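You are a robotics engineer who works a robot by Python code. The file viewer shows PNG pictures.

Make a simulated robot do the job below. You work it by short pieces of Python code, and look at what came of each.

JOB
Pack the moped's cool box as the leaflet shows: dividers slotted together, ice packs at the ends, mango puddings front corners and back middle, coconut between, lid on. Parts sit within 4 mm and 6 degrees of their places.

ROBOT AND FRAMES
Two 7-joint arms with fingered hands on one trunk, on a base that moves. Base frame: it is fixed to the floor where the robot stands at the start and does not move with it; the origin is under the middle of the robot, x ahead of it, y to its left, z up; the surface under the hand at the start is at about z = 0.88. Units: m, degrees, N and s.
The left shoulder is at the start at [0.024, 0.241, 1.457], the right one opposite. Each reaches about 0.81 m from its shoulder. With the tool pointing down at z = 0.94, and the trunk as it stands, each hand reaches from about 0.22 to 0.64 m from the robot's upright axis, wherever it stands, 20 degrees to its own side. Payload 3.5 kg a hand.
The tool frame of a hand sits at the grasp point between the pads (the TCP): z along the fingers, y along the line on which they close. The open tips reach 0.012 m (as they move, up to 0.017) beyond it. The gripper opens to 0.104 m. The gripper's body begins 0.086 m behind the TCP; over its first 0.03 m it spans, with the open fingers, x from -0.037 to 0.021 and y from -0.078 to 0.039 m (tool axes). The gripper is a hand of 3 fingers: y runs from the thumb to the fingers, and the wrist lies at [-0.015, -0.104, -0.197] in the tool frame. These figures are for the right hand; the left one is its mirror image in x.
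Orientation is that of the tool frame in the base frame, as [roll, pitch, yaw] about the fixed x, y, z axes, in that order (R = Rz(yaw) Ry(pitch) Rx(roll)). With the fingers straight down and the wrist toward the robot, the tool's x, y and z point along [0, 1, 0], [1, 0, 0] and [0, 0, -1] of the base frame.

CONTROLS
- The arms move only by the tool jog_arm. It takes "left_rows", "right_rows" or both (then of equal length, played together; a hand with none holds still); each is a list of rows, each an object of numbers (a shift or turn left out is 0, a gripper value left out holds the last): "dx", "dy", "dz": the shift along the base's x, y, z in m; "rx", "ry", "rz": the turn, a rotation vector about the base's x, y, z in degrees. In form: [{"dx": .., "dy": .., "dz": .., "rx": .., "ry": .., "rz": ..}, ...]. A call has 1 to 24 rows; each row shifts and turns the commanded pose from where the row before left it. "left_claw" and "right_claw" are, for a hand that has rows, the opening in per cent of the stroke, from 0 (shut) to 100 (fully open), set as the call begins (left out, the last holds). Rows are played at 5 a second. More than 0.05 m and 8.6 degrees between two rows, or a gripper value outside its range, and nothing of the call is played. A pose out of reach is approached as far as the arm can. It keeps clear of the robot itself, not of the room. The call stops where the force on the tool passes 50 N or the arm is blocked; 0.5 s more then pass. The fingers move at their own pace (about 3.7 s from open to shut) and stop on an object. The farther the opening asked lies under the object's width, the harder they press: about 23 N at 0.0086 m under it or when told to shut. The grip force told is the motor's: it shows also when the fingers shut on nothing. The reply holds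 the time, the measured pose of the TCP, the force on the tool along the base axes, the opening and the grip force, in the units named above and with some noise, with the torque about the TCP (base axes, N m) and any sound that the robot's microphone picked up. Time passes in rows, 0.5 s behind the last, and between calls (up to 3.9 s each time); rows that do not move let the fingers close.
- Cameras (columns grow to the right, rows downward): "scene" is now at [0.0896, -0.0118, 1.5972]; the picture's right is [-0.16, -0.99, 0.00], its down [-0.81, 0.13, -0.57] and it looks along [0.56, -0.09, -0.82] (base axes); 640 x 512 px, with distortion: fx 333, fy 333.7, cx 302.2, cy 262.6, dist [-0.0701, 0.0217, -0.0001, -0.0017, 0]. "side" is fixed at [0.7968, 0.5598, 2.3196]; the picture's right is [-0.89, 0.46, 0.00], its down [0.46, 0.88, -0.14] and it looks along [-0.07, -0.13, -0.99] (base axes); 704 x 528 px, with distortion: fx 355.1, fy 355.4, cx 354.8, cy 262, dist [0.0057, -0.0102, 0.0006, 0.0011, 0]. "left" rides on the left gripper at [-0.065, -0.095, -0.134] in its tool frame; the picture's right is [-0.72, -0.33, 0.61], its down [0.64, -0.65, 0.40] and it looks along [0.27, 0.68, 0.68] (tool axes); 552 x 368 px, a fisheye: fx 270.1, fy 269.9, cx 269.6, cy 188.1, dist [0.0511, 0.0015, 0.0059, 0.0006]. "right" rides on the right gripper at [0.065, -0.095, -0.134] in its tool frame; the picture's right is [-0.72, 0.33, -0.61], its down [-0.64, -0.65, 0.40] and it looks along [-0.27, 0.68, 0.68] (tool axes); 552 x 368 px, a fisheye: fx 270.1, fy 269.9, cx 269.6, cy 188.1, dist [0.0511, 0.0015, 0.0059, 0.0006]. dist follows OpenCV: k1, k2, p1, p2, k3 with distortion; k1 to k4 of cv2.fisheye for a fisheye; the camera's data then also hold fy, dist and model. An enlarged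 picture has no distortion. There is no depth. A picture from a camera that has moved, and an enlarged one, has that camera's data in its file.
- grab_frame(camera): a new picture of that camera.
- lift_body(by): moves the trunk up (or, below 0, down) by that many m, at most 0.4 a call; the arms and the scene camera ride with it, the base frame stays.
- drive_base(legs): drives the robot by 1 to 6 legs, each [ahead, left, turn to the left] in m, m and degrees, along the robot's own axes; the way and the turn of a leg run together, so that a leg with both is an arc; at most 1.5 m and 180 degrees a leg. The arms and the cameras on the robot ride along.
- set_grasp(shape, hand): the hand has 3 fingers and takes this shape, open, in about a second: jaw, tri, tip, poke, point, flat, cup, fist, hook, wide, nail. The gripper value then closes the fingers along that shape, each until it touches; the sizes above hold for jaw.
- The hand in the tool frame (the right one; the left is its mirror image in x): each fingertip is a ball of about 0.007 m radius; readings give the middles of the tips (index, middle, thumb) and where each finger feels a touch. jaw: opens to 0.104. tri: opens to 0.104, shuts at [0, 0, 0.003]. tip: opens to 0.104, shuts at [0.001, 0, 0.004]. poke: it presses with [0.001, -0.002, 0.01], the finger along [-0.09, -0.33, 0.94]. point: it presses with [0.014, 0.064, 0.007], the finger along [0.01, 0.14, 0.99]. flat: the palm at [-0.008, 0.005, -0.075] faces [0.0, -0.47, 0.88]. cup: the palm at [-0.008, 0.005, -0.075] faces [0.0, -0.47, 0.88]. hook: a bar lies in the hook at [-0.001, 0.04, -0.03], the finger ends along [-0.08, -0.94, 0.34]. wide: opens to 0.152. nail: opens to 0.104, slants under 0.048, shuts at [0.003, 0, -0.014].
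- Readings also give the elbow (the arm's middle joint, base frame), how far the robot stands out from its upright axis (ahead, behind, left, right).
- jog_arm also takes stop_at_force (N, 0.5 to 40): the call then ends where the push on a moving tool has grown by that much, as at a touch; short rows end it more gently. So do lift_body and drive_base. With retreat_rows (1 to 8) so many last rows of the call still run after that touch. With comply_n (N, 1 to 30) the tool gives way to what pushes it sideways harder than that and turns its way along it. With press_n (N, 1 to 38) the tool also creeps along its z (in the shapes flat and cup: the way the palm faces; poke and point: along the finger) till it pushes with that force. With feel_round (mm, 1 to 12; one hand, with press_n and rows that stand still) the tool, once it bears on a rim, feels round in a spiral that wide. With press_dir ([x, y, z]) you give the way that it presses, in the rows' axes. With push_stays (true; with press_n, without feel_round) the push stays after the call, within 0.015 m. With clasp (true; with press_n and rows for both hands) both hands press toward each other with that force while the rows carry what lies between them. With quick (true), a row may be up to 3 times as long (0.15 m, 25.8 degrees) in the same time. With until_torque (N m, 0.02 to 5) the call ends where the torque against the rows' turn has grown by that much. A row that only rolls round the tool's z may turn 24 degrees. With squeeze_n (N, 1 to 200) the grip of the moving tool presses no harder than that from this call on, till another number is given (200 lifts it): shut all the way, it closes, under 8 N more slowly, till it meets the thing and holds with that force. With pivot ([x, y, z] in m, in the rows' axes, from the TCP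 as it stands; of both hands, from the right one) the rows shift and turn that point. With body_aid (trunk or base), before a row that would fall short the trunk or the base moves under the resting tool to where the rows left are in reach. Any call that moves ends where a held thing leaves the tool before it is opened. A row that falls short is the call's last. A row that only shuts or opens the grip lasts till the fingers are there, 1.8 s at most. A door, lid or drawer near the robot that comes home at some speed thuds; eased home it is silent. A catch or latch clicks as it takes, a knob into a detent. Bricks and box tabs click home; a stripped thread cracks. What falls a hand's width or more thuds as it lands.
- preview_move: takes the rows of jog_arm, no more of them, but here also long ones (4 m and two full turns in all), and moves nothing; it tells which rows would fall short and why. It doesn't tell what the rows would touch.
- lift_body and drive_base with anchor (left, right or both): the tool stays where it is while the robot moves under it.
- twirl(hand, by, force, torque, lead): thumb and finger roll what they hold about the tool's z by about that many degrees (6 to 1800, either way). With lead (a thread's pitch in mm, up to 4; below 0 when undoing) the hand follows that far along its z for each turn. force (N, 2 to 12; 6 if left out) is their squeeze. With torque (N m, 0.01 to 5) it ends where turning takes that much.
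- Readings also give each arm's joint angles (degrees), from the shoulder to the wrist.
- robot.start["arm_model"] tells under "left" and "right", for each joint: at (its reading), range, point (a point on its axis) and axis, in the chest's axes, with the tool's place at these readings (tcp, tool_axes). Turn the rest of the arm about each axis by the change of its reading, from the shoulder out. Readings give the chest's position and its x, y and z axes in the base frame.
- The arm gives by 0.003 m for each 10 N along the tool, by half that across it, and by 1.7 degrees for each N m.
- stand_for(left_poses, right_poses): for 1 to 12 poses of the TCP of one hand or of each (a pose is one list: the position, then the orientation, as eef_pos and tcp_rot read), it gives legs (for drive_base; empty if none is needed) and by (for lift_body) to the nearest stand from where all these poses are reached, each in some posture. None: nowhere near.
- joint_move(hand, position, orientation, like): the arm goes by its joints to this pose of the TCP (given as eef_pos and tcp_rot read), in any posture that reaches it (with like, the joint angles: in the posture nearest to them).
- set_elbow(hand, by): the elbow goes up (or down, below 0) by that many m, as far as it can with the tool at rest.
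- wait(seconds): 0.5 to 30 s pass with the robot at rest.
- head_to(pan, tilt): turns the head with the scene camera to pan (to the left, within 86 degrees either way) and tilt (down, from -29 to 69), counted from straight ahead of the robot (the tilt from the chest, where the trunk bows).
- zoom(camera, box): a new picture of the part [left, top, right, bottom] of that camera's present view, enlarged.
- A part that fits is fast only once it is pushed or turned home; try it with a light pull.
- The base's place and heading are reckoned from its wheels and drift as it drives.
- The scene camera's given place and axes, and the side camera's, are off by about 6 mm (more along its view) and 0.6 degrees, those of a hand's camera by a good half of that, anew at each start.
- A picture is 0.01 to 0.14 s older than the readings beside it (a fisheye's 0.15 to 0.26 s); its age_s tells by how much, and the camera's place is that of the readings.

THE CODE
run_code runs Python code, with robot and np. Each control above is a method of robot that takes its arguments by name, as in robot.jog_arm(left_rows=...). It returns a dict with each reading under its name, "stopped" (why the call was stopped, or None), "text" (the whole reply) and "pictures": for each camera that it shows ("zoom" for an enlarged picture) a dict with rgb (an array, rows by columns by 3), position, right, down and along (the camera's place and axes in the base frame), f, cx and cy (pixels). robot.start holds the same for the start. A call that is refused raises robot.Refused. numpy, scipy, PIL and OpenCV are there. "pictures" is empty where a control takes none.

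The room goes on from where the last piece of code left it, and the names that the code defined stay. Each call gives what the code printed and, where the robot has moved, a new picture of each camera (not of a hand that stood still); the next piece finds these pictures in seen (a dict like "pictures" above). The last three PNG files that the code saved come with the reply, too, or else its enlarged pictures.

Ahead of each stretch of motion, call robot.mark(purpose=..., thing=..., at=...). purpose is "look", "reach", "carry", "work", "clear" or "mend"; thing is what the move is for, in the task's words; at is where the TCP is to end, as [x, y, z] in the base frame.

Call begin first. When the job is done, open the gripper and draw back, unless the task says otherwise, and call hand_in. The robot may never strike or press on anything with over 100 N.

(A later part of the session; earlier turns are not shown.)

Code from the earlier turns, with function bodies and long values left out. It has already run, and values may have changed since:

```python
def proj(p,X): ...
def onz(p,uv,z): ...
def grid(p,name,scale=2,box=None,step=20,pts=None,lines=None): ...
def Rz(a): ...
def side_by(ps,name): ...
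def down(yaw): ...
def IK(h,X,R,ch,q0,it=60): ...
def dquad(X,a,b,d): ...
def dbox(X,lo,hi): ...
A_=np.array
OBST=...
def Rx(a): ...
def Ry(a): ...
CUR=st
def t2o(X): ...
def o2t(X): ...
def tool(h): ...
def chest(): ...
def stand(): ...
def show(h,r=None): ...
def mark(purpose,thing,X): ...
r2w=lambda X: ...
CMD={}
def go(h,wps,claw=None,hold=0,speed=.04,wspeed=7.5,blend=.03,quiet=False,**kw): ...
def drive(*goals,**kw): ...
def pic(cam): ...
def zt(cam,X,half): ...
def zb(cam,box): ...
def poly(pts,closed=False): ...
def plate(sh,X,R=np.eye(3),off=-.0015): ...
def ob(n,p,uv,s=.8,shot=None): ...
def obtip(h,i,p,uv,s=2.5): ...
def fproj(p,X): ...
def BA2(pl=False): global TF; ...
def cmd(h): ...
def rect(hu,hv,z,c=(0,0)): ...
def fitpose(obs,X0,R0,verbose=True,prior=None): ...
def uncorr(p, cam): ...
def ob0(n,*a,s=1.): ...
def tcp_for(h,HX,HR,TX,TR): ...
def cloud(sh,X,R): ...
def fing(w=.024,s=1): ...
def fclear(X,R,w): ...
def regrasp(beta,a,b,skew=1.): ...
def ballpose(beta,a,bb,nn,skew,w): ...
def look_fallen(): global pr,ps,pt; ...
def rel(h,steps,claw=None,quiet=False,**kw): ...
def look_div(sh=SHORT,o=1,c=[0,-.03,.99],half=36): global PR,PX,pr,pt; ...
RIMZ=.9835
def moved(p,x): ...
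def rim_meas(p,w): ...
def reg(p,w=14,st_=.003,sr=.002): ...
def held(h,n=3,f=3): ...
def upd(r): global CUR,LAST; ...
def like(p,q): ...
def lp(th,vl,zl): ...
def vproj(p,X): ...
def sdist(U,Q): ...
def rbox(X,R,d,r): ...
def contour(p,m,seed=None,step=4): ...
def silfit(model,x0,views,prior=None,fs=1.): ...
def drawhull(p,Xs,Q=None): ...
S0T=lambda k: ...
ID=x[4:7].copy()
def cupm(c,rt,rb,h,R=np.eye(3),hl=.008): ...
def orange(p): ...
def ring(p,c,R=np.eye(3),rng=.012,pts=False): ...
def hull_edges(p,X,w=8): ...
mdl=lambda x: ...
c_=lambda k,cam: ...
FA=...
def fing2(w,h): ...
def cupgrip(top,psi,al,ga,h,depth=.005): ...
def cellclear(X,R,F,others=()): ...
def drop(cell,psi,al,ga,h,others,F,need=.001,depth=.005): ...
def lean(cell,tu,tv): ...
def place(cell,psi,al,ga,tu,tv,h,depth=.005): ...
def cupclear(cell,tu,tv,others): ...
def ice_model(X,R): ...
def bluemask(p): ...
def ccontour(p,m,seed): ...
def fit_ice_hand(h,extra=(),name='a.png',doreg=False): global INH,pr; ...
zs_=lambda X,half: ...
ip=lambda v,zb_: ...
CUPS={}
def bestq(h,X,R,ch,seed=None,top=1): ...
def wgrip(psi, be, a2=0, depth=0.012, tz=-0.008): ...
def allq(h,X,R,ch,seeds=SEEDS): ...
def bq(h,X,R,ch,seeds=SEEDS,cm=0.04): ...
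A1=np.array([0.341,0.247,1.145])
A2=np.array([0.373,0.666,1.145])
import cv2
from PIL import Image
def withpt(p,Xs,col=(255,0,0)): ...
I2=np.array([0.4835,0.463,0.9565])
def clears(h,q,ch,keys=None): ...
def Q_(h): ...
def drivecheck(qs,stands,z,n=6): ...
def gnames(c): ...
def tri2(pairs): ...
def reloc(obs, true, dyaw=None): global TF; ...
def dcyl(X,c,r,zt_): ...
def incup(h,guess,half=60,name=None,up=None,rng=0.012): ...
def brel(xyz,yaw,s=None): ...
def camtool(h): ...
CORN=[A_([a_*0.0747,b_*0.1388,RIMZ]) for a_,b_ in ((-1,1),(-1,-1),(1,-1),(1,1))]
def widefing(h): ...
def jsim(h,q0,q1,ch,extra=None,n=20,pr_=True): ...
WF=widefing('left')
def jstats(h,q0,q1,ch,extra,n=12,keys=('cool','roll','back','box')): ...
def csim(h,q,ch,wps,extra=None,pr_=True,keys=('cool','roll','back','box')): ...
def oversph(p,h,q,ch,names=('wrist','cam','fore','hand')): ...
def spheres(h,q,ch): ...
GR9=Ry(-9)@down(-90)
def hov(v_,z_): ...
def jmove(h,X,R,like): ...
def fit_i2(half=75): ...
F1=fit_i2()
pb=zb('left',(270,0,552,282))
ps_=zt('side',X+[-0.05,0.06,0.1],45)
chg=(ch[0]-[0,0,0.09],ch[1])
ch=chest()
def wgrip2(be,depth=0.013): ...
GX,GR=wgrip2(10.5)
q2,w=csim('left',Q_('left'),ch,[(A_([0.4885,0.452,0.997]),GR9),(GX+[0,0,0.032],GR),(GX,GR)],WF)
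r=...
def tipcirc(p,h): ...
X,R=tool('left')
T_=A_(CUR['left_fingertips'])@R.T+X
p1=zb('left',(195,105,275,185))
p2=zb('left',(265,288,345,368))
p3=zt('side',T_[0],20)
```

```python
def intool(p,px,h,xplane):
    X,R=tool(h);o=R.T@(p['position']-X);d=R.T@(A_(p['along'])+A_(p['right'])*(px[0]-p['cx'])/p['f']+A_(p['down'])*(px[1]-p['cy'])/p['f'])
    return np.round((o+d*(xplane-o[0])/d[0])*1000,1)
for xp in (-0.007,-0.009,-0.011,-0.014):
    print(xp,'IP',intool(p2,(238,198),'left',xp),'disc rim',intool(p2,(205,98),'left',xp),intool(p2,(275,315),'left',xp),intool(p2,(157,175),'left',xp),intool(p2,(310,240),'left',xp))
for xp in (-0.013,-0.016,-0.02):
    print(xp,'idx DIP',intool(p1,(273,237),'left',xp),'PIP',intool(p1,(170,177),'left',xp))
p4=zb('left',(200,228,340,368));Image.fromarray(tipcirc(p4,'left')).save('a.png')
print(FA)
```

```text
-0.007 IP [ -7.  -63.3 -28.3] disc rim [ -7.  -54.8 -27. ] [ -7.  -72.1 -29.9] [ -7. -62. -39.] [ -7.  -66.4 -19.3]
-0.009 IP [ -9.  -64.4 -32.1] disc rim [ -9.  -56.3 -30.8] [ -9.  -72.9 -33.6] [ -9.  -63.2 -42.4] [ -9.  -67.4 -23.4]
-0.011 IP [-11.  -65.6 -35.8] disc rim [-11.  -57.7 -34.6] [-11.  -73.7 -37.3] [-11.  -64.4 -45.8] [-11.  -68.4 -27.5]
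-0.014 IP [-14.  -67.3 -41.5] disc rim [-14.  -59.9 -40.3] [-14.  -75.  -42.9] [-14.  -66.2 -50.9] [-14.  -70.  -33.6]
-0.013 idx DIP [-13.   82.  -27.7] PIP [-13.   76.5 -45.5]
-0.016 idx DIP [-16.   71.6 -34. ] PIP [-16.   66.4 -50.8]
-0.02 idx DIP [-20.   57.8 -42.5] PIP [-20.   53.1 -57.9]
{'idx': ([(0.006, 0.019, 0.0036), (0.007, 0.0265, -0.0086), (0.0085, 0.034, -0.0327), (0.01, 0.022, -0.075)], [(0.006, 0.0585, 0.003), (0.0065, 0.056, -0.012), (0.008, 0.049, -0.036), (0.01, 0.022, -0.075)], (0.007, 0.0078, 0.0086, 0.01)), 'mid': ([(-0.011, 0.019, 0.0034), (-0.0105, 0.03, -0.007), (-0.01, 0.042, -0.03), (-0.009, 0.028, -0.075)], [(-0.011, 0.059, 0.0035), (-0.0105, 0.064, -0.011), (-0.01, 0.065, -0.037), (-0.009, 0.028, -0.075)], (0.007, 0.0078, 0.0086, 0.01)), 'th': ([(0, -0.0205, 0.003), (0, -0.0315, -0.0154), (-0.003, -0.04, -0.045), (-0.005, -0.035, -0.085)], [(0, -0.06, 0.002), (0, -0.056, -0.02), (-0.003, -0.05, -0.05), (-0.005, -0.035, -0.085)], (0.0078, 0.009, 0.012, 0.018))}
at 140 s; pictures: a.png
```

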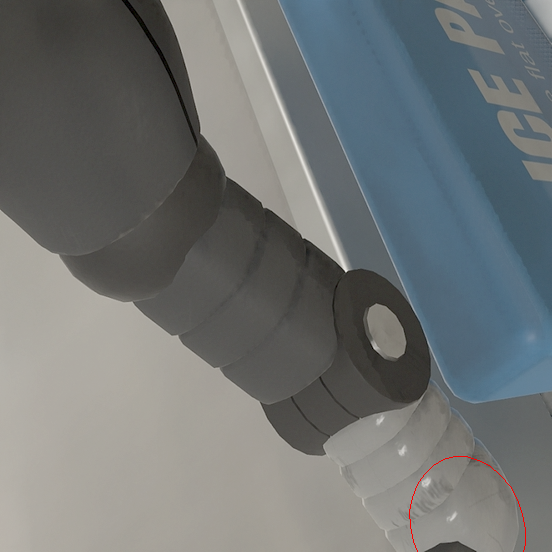

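```python
p5=zb('left',(240,0,400,160));Image.fromarray(tipcirc(p5,'left')).save('a.png')
p6=zt('side',A_([0.42,0.17,0.9]),55)
lines=[[A_([u_,-0.1,0.879]),A_([u_,0.45,0.879])] for u_ in (0.35,0.40,0.45,0.50)]+[[A_([0.3,v_,0.879]),A_([0.53,v_,0.879])] for v_ in (0,0.1,0.2,0.3)]
im=np.ascontiguousarray(p6['rgb']).copy()
for l in lines: cv2.polylines(im,[np.round(proj(p6,A_(l))).astype(np.int32)],False,(255,0,0),1)
Image.fromarray(im).save('b.png')
print('fin bottom',onz(pb,(229,419),0.881),'base corner',onz(pb,(199,398),0.88))
for z_ in (1.10,1.12,1.14): print(onz(pb,(213,326),z_))
```

```text
fin bottom [0.3775 0.3317 0.881 ] base corner [0.3819 0.2515 0.88  ]
[0.3406 0.3748 1.1   ]
[0.3485 0.3962 1.12  ]
[0.3565 0.4176 1.14  ]
at 140 s; pictures: a.png, b.png
```

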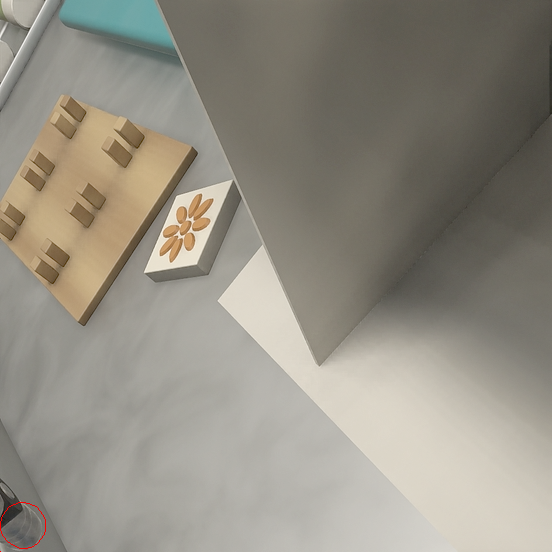

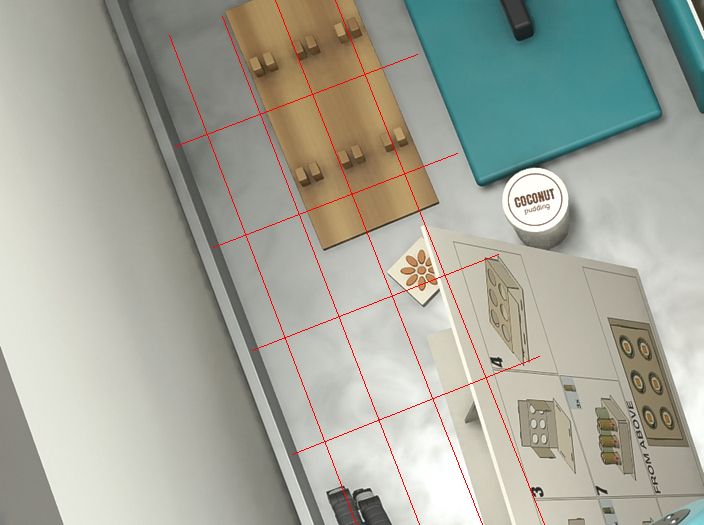

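```python
def wgrip3(P_,be=10.5,a2=4,yaw=-90.1):
    R=Ry(-be)@down(yaw)@Rx(a2); return A_(P_)-[0,0,0.007]-R@A_([0.0016,0.002,-0.011]),R
I2n=A_([0.4821,0.4606,0.9565]);GX,GR=wgrip3(I2n);print(GX)
ch=chest();qg,w=csim('left',Q_('left'),ch,[(GX,GR)],WF)
OBST['fin']=lambda X: dquad(X,A_([0.3775,0.3317,0.881]),A_([0.36,0.333,0.876]),A_([0.31,0.336,1.08]))
JF=fing2(0.045,'left')[:2];KEYS=('cool','roll','back','fin')
for ve,ue in ((0.22,0.465),(0.18,0.468),(0.14,0.468)):
    d=A_([ue-I2n[0],ve-I2n[1],0]);w=[clears('left',qg,(ch[0]+d*t,ch[1]),KEYS) for t in np.linspace(0,1,12)]
    print('slide',ve,{k:min(x[k] for x in w) for k in KEYS})
    c2=(ch[0]+d,ch[1]);qu,w=csim('left',qg,c2,[(GX+d+[0.005,-0.02,0.05],GR)],WF,False,KEYS);print(' up',np.round(qu),w)
    for ga in (0,12,24):
        RJ=Rx(ga)@down(0);XJ=I2n+d+[0,0,-0.009]
        out=[]
        for sd in ([15,70,-80,70,30,-30,130],[15,70,-80,70,30,-30,-40],[30,50,-40,70,10,-40,-40]):
            qj,e_=IK('left',XJ+[0,0,0.055],RJ,c2,A_(sd,float))
            if e_>0.002: continue
            s_=jstats('left',qu,qj,c2,JF,16,KEYS);qk,w=csim('left',qj,c2,[(XJ,RJ)],JF,False,KEYS)
            print('   ga',ga,np.round(qj),np.round(s_,3),np.round(qk),w)
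```

```text
[0.4825 0.4634 0.9386]
[0.483 0.463 0.939] [ 11  85 -82  51  29  35  51] e 0.000 {'back': (0.027, 'wrist'), 'roll': (0.023, 'fore')} (0.029, 'back')
slide 0.22 {'cool': (0.174, 'upper'), 'roll': (0.023, 'fore'), 'back': (0.027, 'wrist'), 'fin': (0.042, 'cam')}
 up [ 15.  93. -79.  60.  19.  32.  60.] 0.021
   ga 0 [ 18. 101. -75.  89.  39. -33. 121.] [ 0.003  0.009  0.001  0.045 10.569] [ 17.  91. -77.  81.  33. -32. 125.] -0.023
   ga 0 [  6. 101. -66.  89.  38. -32. 125.] [ 0.005  0.007  0.001  0.038 10.484] [  6.  91. -67.  81.  33. -31. 126.] -0.023
   ga 0 [-26.  41.  45.  89.  20. -69.  50.] [ 0.003  0.142  0.035  0.456 15.794] [-22.  38.  40.  81.  16. -60.  51.] -0.036
   ga 12 [ 27.  96. -75.  87.  48. -49. 102.] [-0.012  0.028  0.     0.087 11.998] [ 25.  87. -78.  78.  44. -46. 105.] 0.0
   ga 12 [  5.  97. -57.  87.  49. -47. 104.] [-0.011  0.027  0.     0.082 11.997] [  5.  87. -56.  78.  43. -47. 104.] -0.0
   ga 12 [-19.  43.  38.  87.  11. -79.  48.] [ 0.007  0.125  0.031  0.428 19.941] [-16.  41.  33.  78.   7. -70.  50.] -0.014
   ga 24 [ 34.  89. -76.  82.  48. -64.  90.] [-0.025  0.042  0.003  0.119 23.998] [ 31.  81. -78.  72.  46. -59.  92.] 0.014
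   ga 24 [  8.  89. -49.  82.  48. -64.  89.] [-0.025  0.042  0.003  0.123 23.999] [  9.  79. -49.  72.  42. -63.  88.] 0.014
   ga 24 [-11.  45.  30.  82.   2. -86.  45.] [-0.001  0.112  0.026  0.403 26.961] [ -7.  42.  25.  72.  -1. -77.  48.] 0.009
slide 0.18 {'cool': (0.174, 'upper'), 'roll': (0.023, 'fore'), 'back': (0.027, 'wrist'), 'fin': (0.047, 'cam')}
 up [ 15.  93. -79.  60.  19.  32.  60.] 0.026
   ga 0 [ 18. 101. -75.  89.  39. -33. 121.] [ 0.     0.009  0.001  0.045 10.569] [ 17.  91. -77.  81.  33. -32. 125.] 0.002
   ga 0 [  6. 101. -66.  89.  38. -32. 125.] [ 0.002  0.007  0.001  0.038 10.484] [  6.  91. -67.  81.  33. -31. 126.] 0.002
   ga 0 [-26.  41.  45.  89.  20. -69.  50.] [ 0.011  0.142  0.035  0.456 15.794] [-22.  38.  40.  81.  16. -60.  51.] -0.013
   ga 12 [ 27.  96. -75.  87.  48. -49. 102.] [-0.015  0.028  0.     0.087 11.998] [ 25.  87. -78.  78.  44. -46. 105.] 0.011
   ga 12 [  5.  97. -57.  87.  49. -47. 104.] [-0.014  0.027  0.     0.082 11.997] [  5.  87. -56.  78.  43. -47. 104.] 0.011
   ga 12 [-19.  43.  38.  87.  11. -79.  48.] [ 0.006  0.125  0.031  0.428 19.941] [-16.  41.  33.  78.   7. -70.  50.] 0.011
   ga 24 [ 34.  89. -76.  82.  48. -64.  90.] [-0.028  0.042  0.003  0.119 23.998] [ 31.  81. -78.  72.  46. -59.  92.] 0.011
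   ga 24 [  8.  89. -49.  82.  48. -64.  89.] [-0.028  0.042  0.003  0.123 23.999] [  9.  79. -49.  72.  42. -63.  88.] 0.011
   ga 24 [-11.  45.  30.  82.   2. -86.  45.] [-0.004  0.112  0.026  0.403 26.961] [ -7.  42.  25.  72.  -1. -77.  48.] 0.011
slide 0.14 {'cool': (0.174, 'upper'), 'roll': (0.023, 'fore'), 'back': (0.027, 'wrist'), 'fin': (0.049, 'cam')}
 up [ 15.  93. -79.  60.  19.  32.  60.] 0.037
   ga 0 [ 18. 101. -75.  89.  39. -33. 121.] [ 0.     0.009  0.001  0.045 10.569] [ 17.  91. -77.  81.  33. -32. 125.] 0.011
   ga 0 [  6. 101. -66.  89.  38. -32. 125.] [ 0.002  0.007  0.001  0.038 10.484] [  6.  91. -67.  81.  33. -31. 126.] 0.011
   ga 0 [-26.  41.  45.  89.  20. -69.  50.] [ 0.011  0.142  0.035  0.456 15.794] [-22.  38.  40.  81.  16. -60.  51.] 0.011
   ga 12 [ 27.  96. -75.  87.  48. -49. 102.] [-0.015  0.028  0.     0.087 11.998] [ 25.  87. -78.  78.  44. -46. 105.] 0.011
   ga 12 [  5.  97. -57.  87.  49. -47. 104.] [-0.014  0.027  0.     0.082 11.997] [  5.  87. -56.  78.  43. -47. 104.] 0.011
   ga 12 [-19.  43.  38.  87.  11. -79.  48.] [ 0.006  0.125  0.031  0.428 19.941] [-16.  41.  33.  78.   7. -70.  50.] 0.011
   ga 24 [ 34.  89. -76.  82.  48. -64.  90.] [-0.028  0.042  0.003  0.119 23.998] [ 31.  81. -78.  72.  46. -59.  92.] 0.011
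   ga 24 [  8.  89. -49.  82.  48. -64.  89.] [-0.028  0.042  0.003  0.123 23.999] [  9.  79. -49.  72.  42. -63.  88.] 0.011
   ga 24 [-11.  45.  30.  82.   2. -86.  45.] [-0.004  0.112  0.026  0.403 26.961] [ -7.  42.  25.  72.  -1. -77.  48.] 0.011
at 140 s; pictures: none, as the robot has not moved
```

```python
mark('reach','ice pack',GX)
r=go('left',[(GX,GR)],speed=0.008,stop_at_force=5)
F3=fit_i2(125)
if r['stopped'] is None:
    r=rel('left',[[0,0,0]],claw=78,squeeze_n=6)
    print(CUR['left_fingertips'],CUR.get('left_touch'))
    F3=fit_i2(125)
```

```text
left tcp [0.4847 0.464  0.9386] rot [ 10.6   3.8 -89.3] F [ 0.4 -1.2  0.4] T [-0.02  0.01  0.03] w 0.152 0.1 q [ 11.  85. -82.  51.  29.  35.  51.] (0.023, 'fore', 'roll') t 141.2
   stopped: None {'right_touch': [[0.004, 0.0245, 0.0035], [-0.0094, 0.0227, 0.0044], [-0.0017, -0.0315, 0.003]], "left joints allow a turn about the tool's z of": [20.0, -20.0]}
[0.4812 0.4613] 89.30607261083271 0.4853865293987809 free z [0.482  0.4611] 89.51087694944239 0.955490067274639 0.4728836678487198
left tcp [0.4838 0.4619 0.9399] rot [ 10.6   3.9 -89.2] F [-0.5 -0.1  4. ] T [0.11 0.01 0.02] w 0.1407 5.4 q [ 12.  85. -82.  51.  29.  35.  51.] (0.025, 'fore', 'roll') t 142.3
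   stopped: None {'left_mean force': [-0.06, -0.81, 2.64], 'left_touch': [[-0.0075, 0.0691, -0.0197], [0.0097, 0.0695, -0.0053], [0.0, -0.0667, -0.013]], 'right_mean force': [-0.11, -0.04, -1.23], 'right_touch': [[0.0052, 0.0225, 0.0036], [-0.0083, 0.0228, 0.0035], [-0.0002, -0.031, 0.0032]], "left joints allow a turn about the tool's z of": [20.0, -20.0]}
[[-0.0066, 0.0765, -0.0088], [0.0111, 0.0749, -0.0054], [-0.0003, -0.0779, -0.0102]] [[-0.0075, 0.0691, -0.0197], [0.0097, 0.0695, -0.0053], [0.0, -0.0667, -0.013]]
[0.4817 0.4607] 89.56586608433562 0.4915442229759748 free z [0.4815 0.4607] 89.54353157495953 0.956651923326205 0.5064392920547434
at 142 s; pictures: scene, left, side, a.png
```

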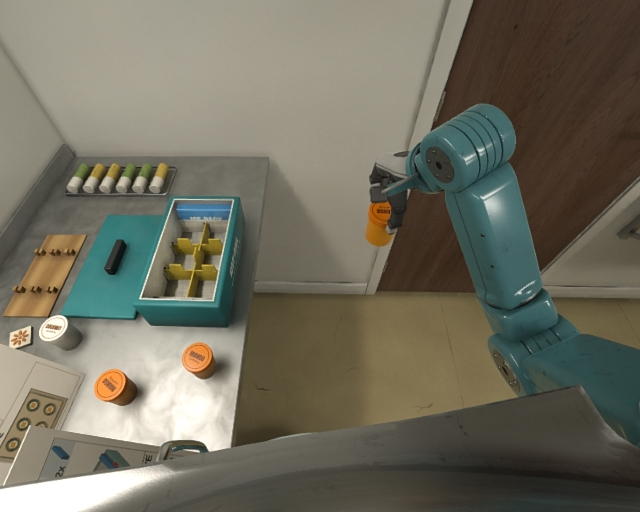

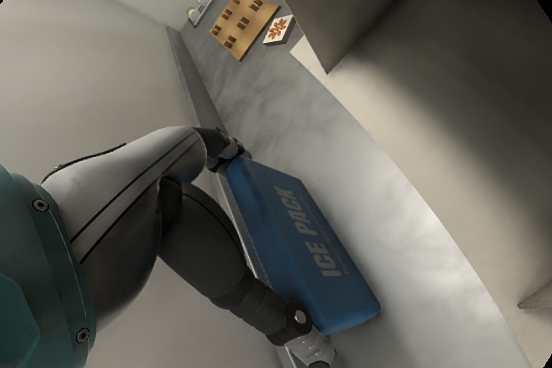

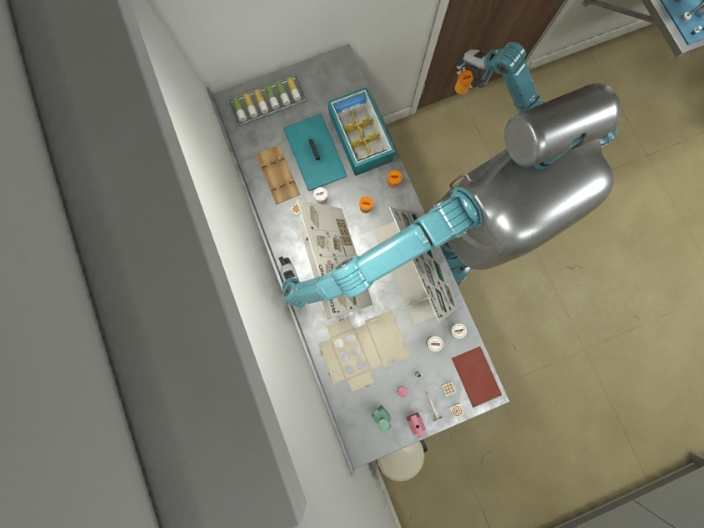

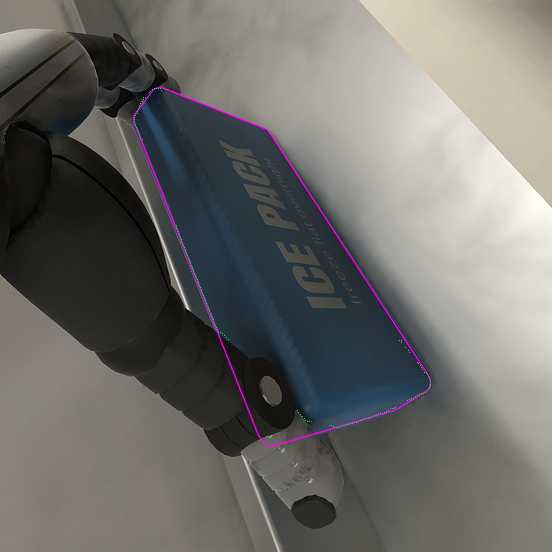

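```python
mark('carry','ice pack',[0.468,0.17,0.94])
S_=stand()
r=drive([S_[0]-0.005,S_[1]-0.10,S_[2]],stop_at_force=12)
show('left',r);print(held('left'),held('right'))
def fit_i2(half=125,h='left'):
    X,R=tool(h);c_=A_([X[0],X[1],0.879+ID[2]/2])
    pp=zt(h,c_,half);Qc=ccontour(pp,bluemask(pp),c_+[-0.005,-0.02,0.0])
    mdl_=lambda x: ice_model(A_([x[0],x[1],x[3]]),Rz(np.degrees(x[2]))@Rx(np.degrees(x[4])))
    x_,e_=silfit(lambda x: mdl_(np.r_[x,c_[2],0]),A_([c_[0],c_[1],np.pi/2]),[(pp,Qc)])
    x2,e2=silfit(mdl_,np.r_[x_,c_[2],0],[(pp,Qc)])
    print(x_[:2],np.degrees(x_[2]),e_,'free',x2[:2],np.degrees(x2[[2,4]]),x2[3]+ID[2]/2,e2)
    pp2=drawhull(pp,[mdl_(x2)],Qc);pp2['rgb']=withpt(pp2,[[0.525,X[1]+d,0.93] for d in (-0.3,-0.2,-0.15)]+[[0.3775,0.3317,0.881],[0.3819,0.2515,0.88]])
    side_by([pp2,zt('side',X+[-0.05,0.03,0.05],45)],'a.png')
    return x_,x2,(pp,Qc)
F4=fit_i2()
```

```text
drive [[0.097, -0.023, 0.0]] None [ -0.2712   0.4287 -79.5414   1.3982] {'left_touch': [[-0.0085, 0.066, -0.0195], [0.0113, 0.0677, -0.0047], [-0.0006, -0.0697, -0.0088]], 'right_touch': [[0.0053, 0.0223, 0.0037], [-0.0093, 0.0229, 0.0033], [-0.0001, -0.031, 0.0032]]}
left tcp [0.4804 0.368  0.9434] rot [ 10.8   4.4 -89.1] F [0.6 1.4 6.9] T [ 0.33  0.04 -0.08] w 0.1346 4.6 q [ 12.  86. -82.  52.  28.  34.  52.] (0.028, 'fore', 'roll') t 145.0
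   stopped: None {'left_touch': [[-0.0085, 0.066, -0.0195], [0.0113, 0.0677, -0.0047], [-0.0006, -0.0697, -0.0088]], 'right_touch': [[0.0053, 0.0223, 0.0037], [-0.0093, 0.0229, 0.0033], [-0.0001, -0.031, 0.0032]]}
True True
[0.4804 0.365 ] 89.62943238393643 0.439263591095326 free [0.4771 0.3659] [89.6031  4.6923] 0.9577554203273202 0.4335682073114526
Traceback (most recent call last):
  File "code123", line 15, in <module>
    F4=fit_i2()
  File "code123", line 12, in fit_i2
    pp2=drawhull(pp,[mdl_(x2)],Qc);pp2['rgb']=withpt(pp2,[[0.525,X[1]+d,0.93] for d in (-0.3,-0.2,-0.15)]+[[0.3775,0.3317,0.881],[0.3819,0.2515,0.88]])
                                              ~~~~~~^^^^^^^^^^^^^^^^^^^^^^^^^^^^^^^^^^^^^^^^^^^^^^^^^^^^^^^^^^^^^^^^^^^^^^^^^^^^^^^^^^^^^^^^^^^^^^^^^^^
  File "code86", line 4, in withpt
    u=proj(p,A_(X))[0]; cv2.drawMarker(im,(int(round(u[0])),int(round(u[1]))),col,cv2.MARKER_CROSS,14,1)
      ~~~~^^^^^^^^^
  File "code5", line 18, in proj
    X=np.atleast_2d(np.array(X,float)); c=(X-np.array(p['position']))@Rm(p)
                                                      ~^^^^^^^^^^^^
KeyError: 'position'
at 145 s; pictures: scene, right, left, side, 496_zoom.png
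```

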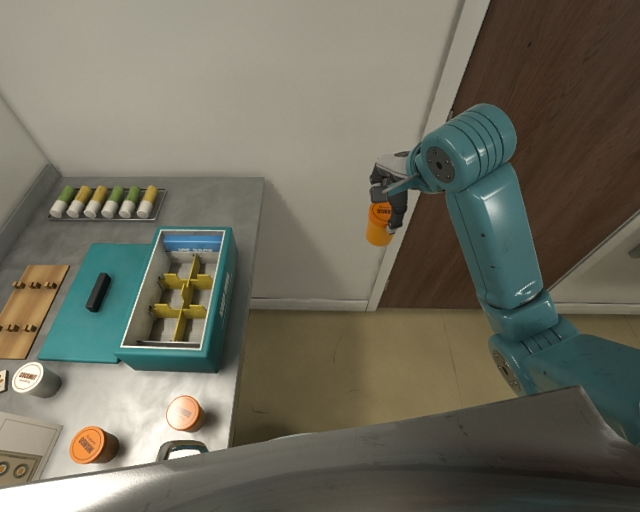

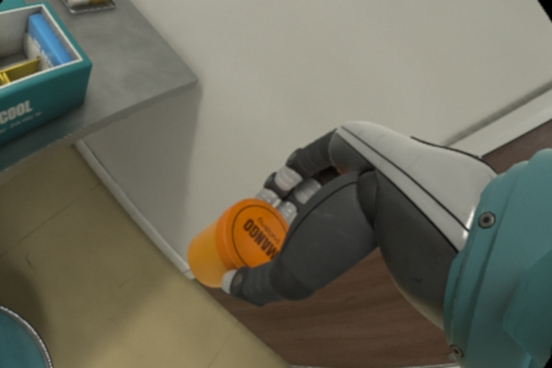

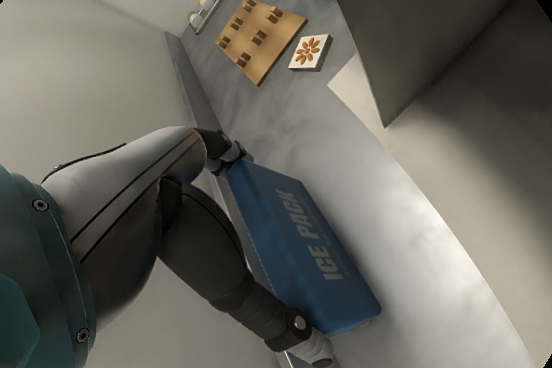

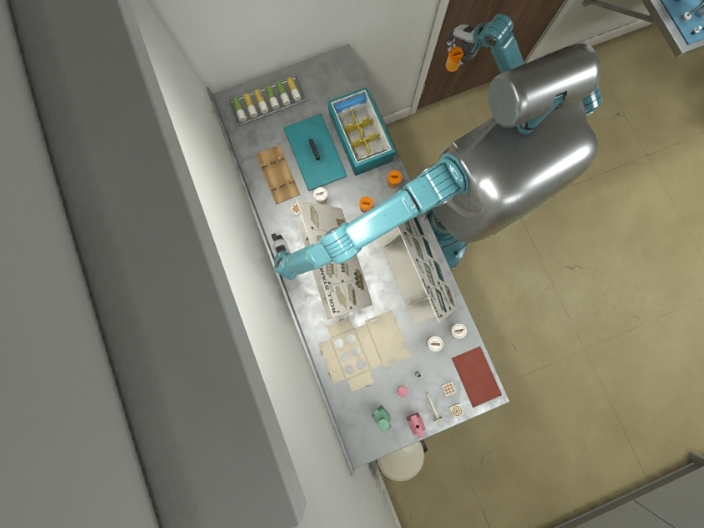

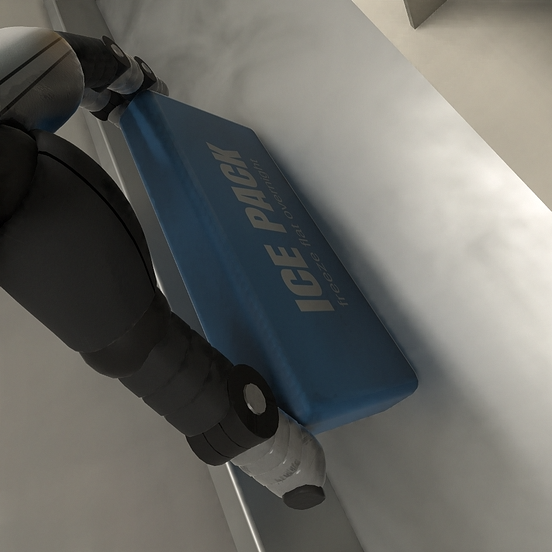

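```python
def fit_i2(half=125,h='left',c_=None):
    X,R=tool(h);c_=A_([X[0],X[1],0.879+ID[2]/2]) if c_ is None else A_([c_[0],c_[1],0.879+ID[2]/2])
    pp=zt(h,c_,half);Qc=ccontour(pp,bluemask(pp),c_+[-0.005,-0.02,0.0])
    mdl_=lambda x: ice_model(A_([x[0],x[1],x[3]]),Rz(np.degrees(x[2]))@Rx(np.degrees(x[4])))
    x_,e_=silfit(lambda x: mdl_(np.r_[x,c_[2],0]),A_([c_[0],c_[1],np.pi/2]),[(pp,Qc)])
    x2,e2=silfit(mdl_,np.r_[x_,c_[2],0],[(pp,Qc)])
    print(x_[:2],np.degrees(x_[2]),e_,'free',x2[:2],np.degrees(x2[[2,4]]),x2[3]+ID[2]/2,e2)
    pp=dict(pp);pp['rgb']=tipcirc(pp,h);pp['rgb']=withpt(pp,[[0.525,X[1]+d,0.93] for d in (-0.3,-0.2,-0.15)]+[[0.3775,0.3317,0.881],[0.3819,0.2515,0.88]])
    side_by([drawhull(pp,[mdl_(x2)],Qc),drawhull(pp,[mdl_(np.r_[x_,c_[2],0])],Qc),zt('side',X+[-0.05,0.03,0.05],45)],'a.png')
    return x_,x2,(pp,Qc)
F4=fit_i2();print(CUR['left_fingertips'])
pb=zt('scene',A_([0,0,0.98]),85);reg(pb);print(ring(zt('scene',CUPS['m1'],30),CUPS['m1']))
```

```text
[0.4804 0.365 ] 89.63149151504538 0.4274707466616974 free [0.4771 0.3658] [89.6206  4.6571] 0.9577205985305176 0.4156149686077413
[[-0.0061, 0.0754, -0.0075], [0.0108, 0.0742, -0.0046], [0.0011, -0.0767, -0.0083]]
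reg scene 160 shift mm [-4.9  0.6  1.4] rot [ 0.1  -0.08 -0.12] rms px 0.21
(array([-0.047 ,  0.2358,  0.945 ]), np.float64(0.022540400985785254), 40)
at 145 s; pictures: a.png
```

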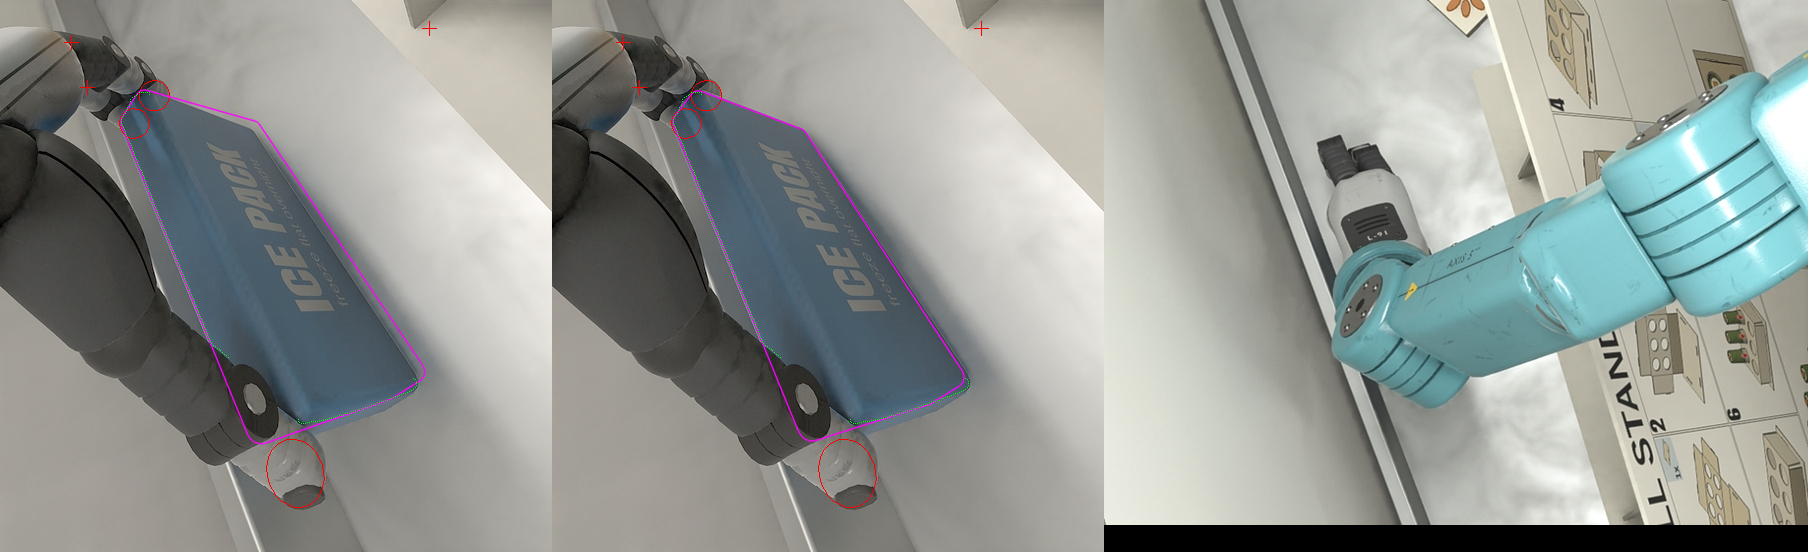

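```python
S_=stand()
r=drive([S_[0]-0.004,S_[1]-0.19,S_[2]],stop_at_force=12)
show('left',r);print(held('left'),held('right'),CUR['left_fingertips'])
F4=fit_i2()
```

```text
drive [[0.186, -0.038, 0.0]] None [ -0.2757   0.2407 -79.4414   1.3979] {'left_touch': [[-0.0069, 0.0673, -0.0191], [0.0094, 0.0676, -0.0054], [0.0002, -0.0705, -0.0066]], 'right_touch': [[0.0042, 0.0238, 0.0041], [-0.0094, 0.0233, 0.004], [0.0004, -0.0304, 0.0028]]}
left tcp [0.4774 0.1816 0.9427] rot [ 10.9   4.6 -89. ] F [0.5 1.  2.6] T [0.12 0.01 0.01] w 0.1354 5.8 q [ 12.  86. -82.  52.  28.  34.  52.] (0.033, 'wrist', 'back') t 149.1
   stopped: None {'left_touch': [[-0.0069, 0.0673, -0.0191], [0.0094, 0.0676, -0.0054], [0.0002, -0.0705, -0.0066]], 'right_touch': [[0.0042, 0.0238, 0.0041], [-0.0094, 0.0233, 0.004], [0.0004, -0.0304, 0.0028]]}
True True [[-0.0065, 0.0741, -0.0065], [0.0113, 0.0728, -0.0048], [0.0016, -0.0763, -0.0077]]
[0.4762 0.1793] 89.70101104470314 0.3989276985922814 free [0.4743 0.1798] [89.6921  2.5082] 0.9571939433641684 0.3849425017355088
at 149 s; pictures: scene, right, left, side, a.png
```

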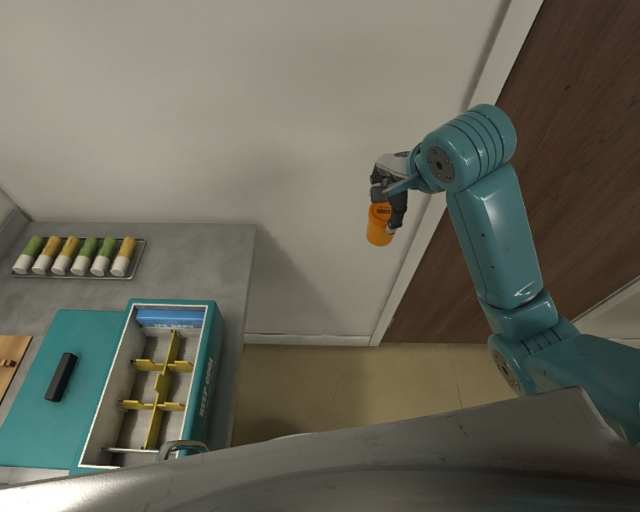

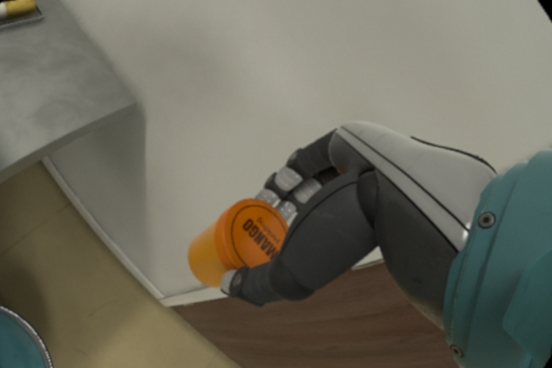

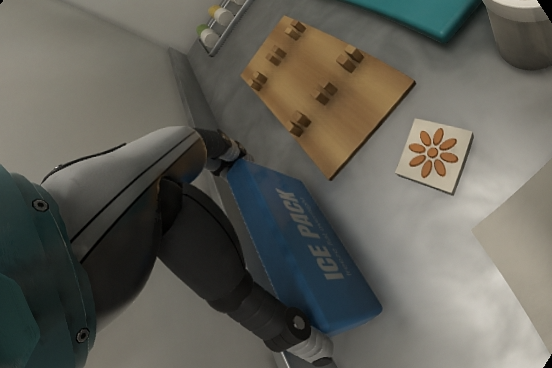

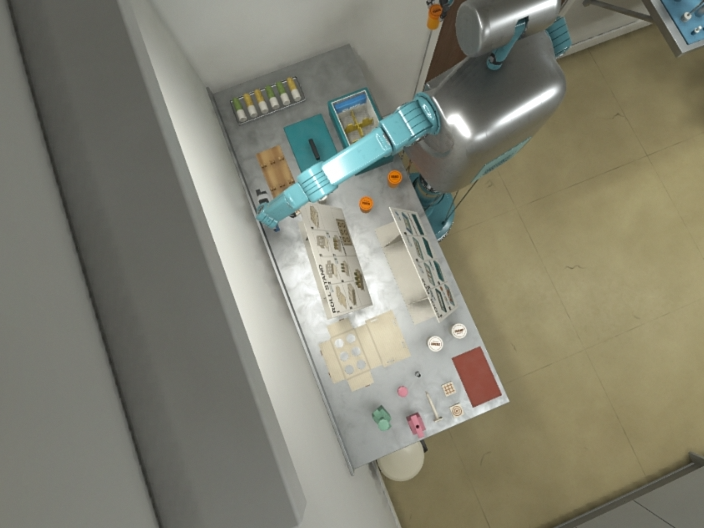

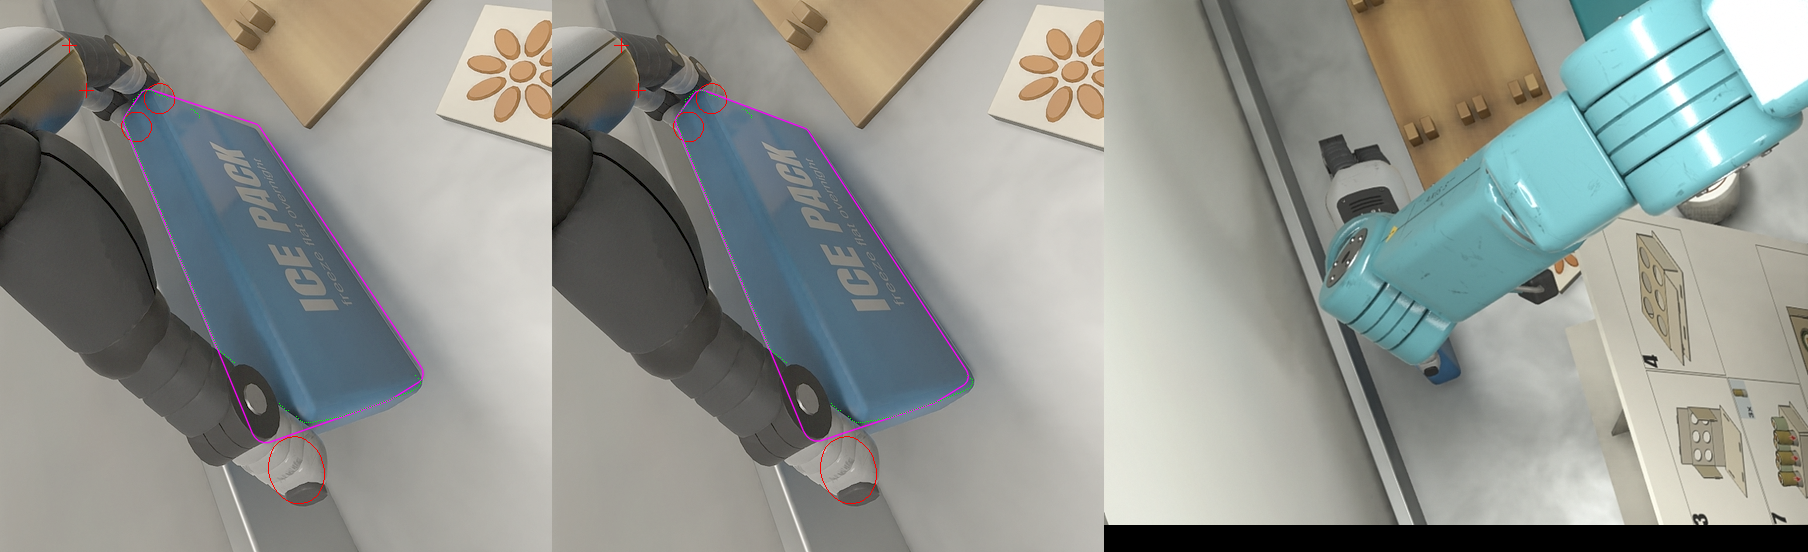

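```python
def boxobs(p,w=14):
    p2=reg(p,w,0.01,0.01);return [onz(p,proj(p2,c_)[0],RIMZ) for c_ in CORN]
pb=zt('scene',A_([0,0,0.98]),100);ob_=boxobs(pb,18);print(np.round(A_(ob_)-A_(CORN),4))
PK=t2o(A_([F4[0][0],F4[0][1],0.9565]))
reloc(ob_,CORN)
PK=o2t(PK);print('pack',PK)
pl=zb('left',(400,150,552,302));print(proj(pl,A_([0.3819,0.2515,0.88])));Image.fromarray(withpt(pl,[[0.3835,0.25,0.88]])).save('a.png')
pl2=zb('left',(140,20,260,140));Image.fromarray(withpt(pl2,[[0.525,v_,z_] for v_ in (-0.4,-0.25,-0.15) for z_ in (0.879,0.93)])).save('b.png')
ch=chest();X,R=tool('left');print(X,clears('left',Q_('left'),ch,KEYS))
```

```text
reg scene 128 shift mm [-8.1 -0.8 -0.7] rot [ 0.14 -0.3  -0.13] rms px 0.02
[[ 0.0051 -0.0001  0.    ]
 [ 0.0059 -0.0003  0.    ]
 [ 0.0055  0.0004  0.    ]
 [ 0.0045  0.0002  0.    ]]
TF [ 0.4364 -0.0887 -4.9586  0.    ] -> [ 0.4416 -0.0891 -4.7611  0.    ] res mm [[0.3, 0.1], [0.2, -0.1], [-0.2, 0.1], [-0.3, -0.0]] stand [ -0.2802   0.2416 -79.6389   1.3979]
pack [0.4715 0.1776 0.9565]
[[208.5245 286.9118]]
[0.4728 0.1799 0.9427] {'back': (0.037, 'wrist'), 'cool': (0.203, 'upper'), 'roll': (0.035, 'fore'), 'fin': (0.078, 'cam')}
at 149 s; pictures: a.png, b.png
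```

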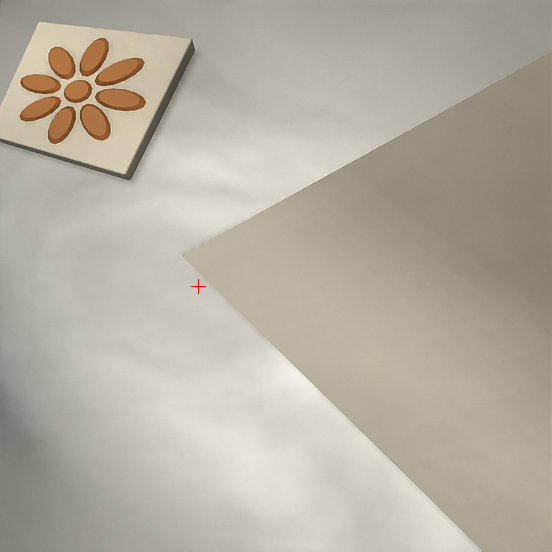

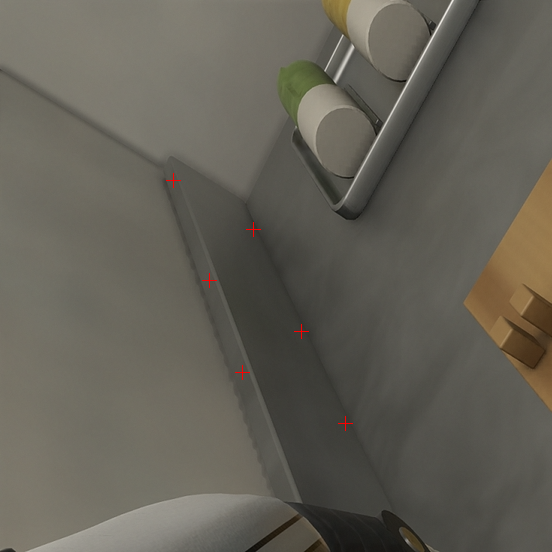

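```python
PKo=t2o(PK);reloc([[0.4715-0.0025,0.1776-0.003]],[[0.4715,0.1776]],0);PK=o2t(PKo);print(PK)
ch=chest();X,R=tool('left');JF=fing2(0.042,'left')[:2]
OBST['pack']=lambda W: dbox(W,PK-[0.011,0.069,0.08],PK+[0.011,0.069,0])
KEYS=('cool','roll','back','pack')
for pre in ([0.455,0.14,1.01],[0.45,0.12,1.01],[0.455,0.16,1.03]):
    qu,w=csim('left',Q_('left'),ch,[(X+[0,0,0.035],R),(A_(pre),R)],WF,False,('roll','back'));print(pre,np.round(qu),w)
    for ga in (8,14):
        RJ=Rx(ga)@Ry(-5)@down(0);XJ=PK+[0,0,-0.008]
        for hv in ([-0.025,-0.015,0.05],[-0.035,-0.025,0.06]):
            qj,e_=IK('left',XJ+hv,RJ,ch,A_([10,80,-50,85,45,-50,100.]))
            s_=jstats('left',qu,qj,ch,JF,16,KEYS);qk,w=csim('left',qj,ch,[(XJ+[-0.002,0,0.03],RJ),(XJ,RJ)],JF,False,('roll','back'))
            print('   ga',ga,hv,np.round(qj),np.round(s_,3),np.round(qk),w,clears('left',qk,ch,('roll',)))
```

```text
TF [ 0.4416 -0.0891 -4.7611  0.    ] -> [ 0.4389 -0.0919 -4.7611  0.    ] res mm [[0.0, 0.0]] stand [ -0.2777   0.2446 -79.6389   1.3979]
[0.474  0.1806 0.9565]
[0.455, 0.14, 1.01] [ 12. 100. -73.  73.  18.  24.  62.] 0.007
   ga 8 [-0.025, -0.015, 0.05] [  0.  99. -56.  96.  35. -50. 123.] [ 0.015  0.019  0.007  0.057 11.661] [ -0.  89. -56.  82.  31. -45. 120.] 0.009 {'roll': (0.021, 'fore')}
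   ga 8 [-0.035, -0.025, 0.06] [  1. 100. -55.  99.  36. -53. 123.] [ 0.015  0.014  0.011  0.056 11.655] [ -0.  89. -57.  82.  31. -45. 120.] 0.009 {'roll': (0.021, 'fore')}
   ga 14 [-0.025, -0.015, 0.05] [  3.  95. -54.  94.  38. -57. 113.] [ 0.016  0.026  0.007  0.074 14.843] [  2.  86. -54.  80.  35. -51. 110.] 0.009 {'roll': (0.031, 'fore')}
   ga 14 [-0.035, -0.025, 0.06] [  4.  96. -53.  97.  39. -60. 113.] [ 0.017  0.015  0.012  0.074 14.843] [  3.  86. -55.  80.  35. -51. 110.] 0.009 {'roll': (0.032, 'fore')}
[0.45, 0.12, 1.01] [ 10.  99. -69.  74.  11.  21.  69.] 0.013
   ga 8 [-0.025, -0.015, 0.05] [  0.  99. -56.  96.  35. -50. 123.] [ 0.022  0.018  0.003  0.073 11.588] [ -0.  89. -56.  82.  31. -45. 120.] 0.009 {'roll': (0.021, 'fore')}
   ga 8 [-0.035, -0.025, 0.06] [  1. 100. -55.  99.  36. -53. 123.] [ 0.027  0.011  0.007  0.069 11.586] [ -0.  89. -57.  82.  31. -45. 120.] 0.009 {'roll': (0.021, 'fore')}
   ga 14 [-0.025, -0.015, 0.05] [  3.  95. -54.  94.  38. -57. 113.] [ 0.015  0.026  0.003  0.091 14.843] [  2.  86. -54.  80.  35. -51. 110.] 0.009 {'roll': (0.031, 'fore')}
   ga 14 [-0.035, -0.025, 0.06] [  4.  96. -53.  97.  39. -60. 113.] [ 0.02   0.017  0.007  0.089 14.843] [  3.  86. -55.  80.  35. -51. 110.] 0.009 {'roll': (0.032, 'fore')}
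[0.455, 0.16, 1.03] [ 12. 104. -77.  76.  25.  26.  56.] 0.005
   ga 8 [-0.025, -0.015, 0.05] [  0.  99. -56.  96.  35. -50. 123.] [ 0.004  0.019  0.004  0.057 11.711] [ -0.  89. -56.  82.  31. -45. 120.] 0.009 {'roll': (0.021, 'fore')}
   ga 8 [-0.035, -0.025, 0.06] [  1. 100. -55.  99.  36. -53. 123.] [ 0.004  0.022  0.008  0.057 11.702] [ -0.  89. -57.  82.  31. -45. 120.] 0.009 {'roll': (0.021, 'fore')}
   ga 14 [-0.025, -0.015, 0.05] [  3.  95. -54.  94.  38. -57. 113.] [ 0.004  0.029  0.005  0.072 14.843] [  2.  86. -54.  80.  35. -51. 110.] 0.009 {'roll': (0.031, 'fore')}
   ga 14 [-0.035, -0.025, 0.06] [  4.  96. -53.  97.  39. -60. 113.] [ 0.004  0.032  0.009  0.073 14.843] [  3.  86. -55.  80.  35. -51. 110.] 0.009 {'roll': (0.032, 'fore')}
at 149 s; pictures: none, as the robot has not moved
```

```python
pre=A_([0.458,0.105,0.995]);RJ=Rx(12)@Ry(-7)@down(0);XJ=PK+[0,0,-0.008];hv=A_([-0.035,-0.035,0.055])
qu,w=csim('left',Q_('left'),ch,[(X+[0,0,0.032],R),(pre,R)],WF,False,('roll','back'));print(pre,np.round(qu),w)
qj,e_=IK('left',XJ+hv,RJ,ch,A_([20,90,-65,95,40,-55,110.]))
s_=jstats('left',qu,qj,ch,JF,16,KEYS);qk,w2=csim('left',qj,ch,[(XJ+[-0.002,0,0.03],RJ),(XJ,RJ)],JF,False,('roll','back'))
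print(np.round(qj),np.round(s_,3),np.round(qk),w2)
if w>0.018:
    mark('reach','ice pack',XJ)
    r=rel('left',[[0,0,0.003],[0,0,0.003],[0,0,0.004],[0,0,0.01],[0,0,0.014]],claw=100)
    F5=fit_i2(115,c_=PK)
```

```text
[0.458 0.105 0.995] [ 12.  94. -66.  69.  -2.  22.  78.] 0.024
[ 19.  94. -66.  97.  34. -62. 115.] [ 0.014  0.011 -0.     0.109 13.856] [ 15.  87. -70.  82.  31. -50. 117.] 0.01
left tcp [0.4759 0.1832 0.9762] rot [ 11.    4.6 -89.1] F [ 0.5 -0.6  0.3] T [ 0.02 -0.01 -0.03] w 0.1517 0.1 q [ 12.  93. -81.  60.  28.  33.  53.] (0.032, 'cam', 'roll') t 150.5
   stopped: None {'right_touch': [[0.0042, 0.0236, 0.0043], [-0.0084, 0.023, 0.0044], [-0.0005, -0.0314, 0.0032]], "left joints allow a turn about the tool's z of": [30.0, -20.0]}
[0.4766 0.1819] 89.27269659679546 0.2784110603725978 free [0.4732 0.1825] [89.2827 -0.0409] 0.9615477400424342 0.25560871806425567
at 151 s; pictures: scene, left, side, a.png
```

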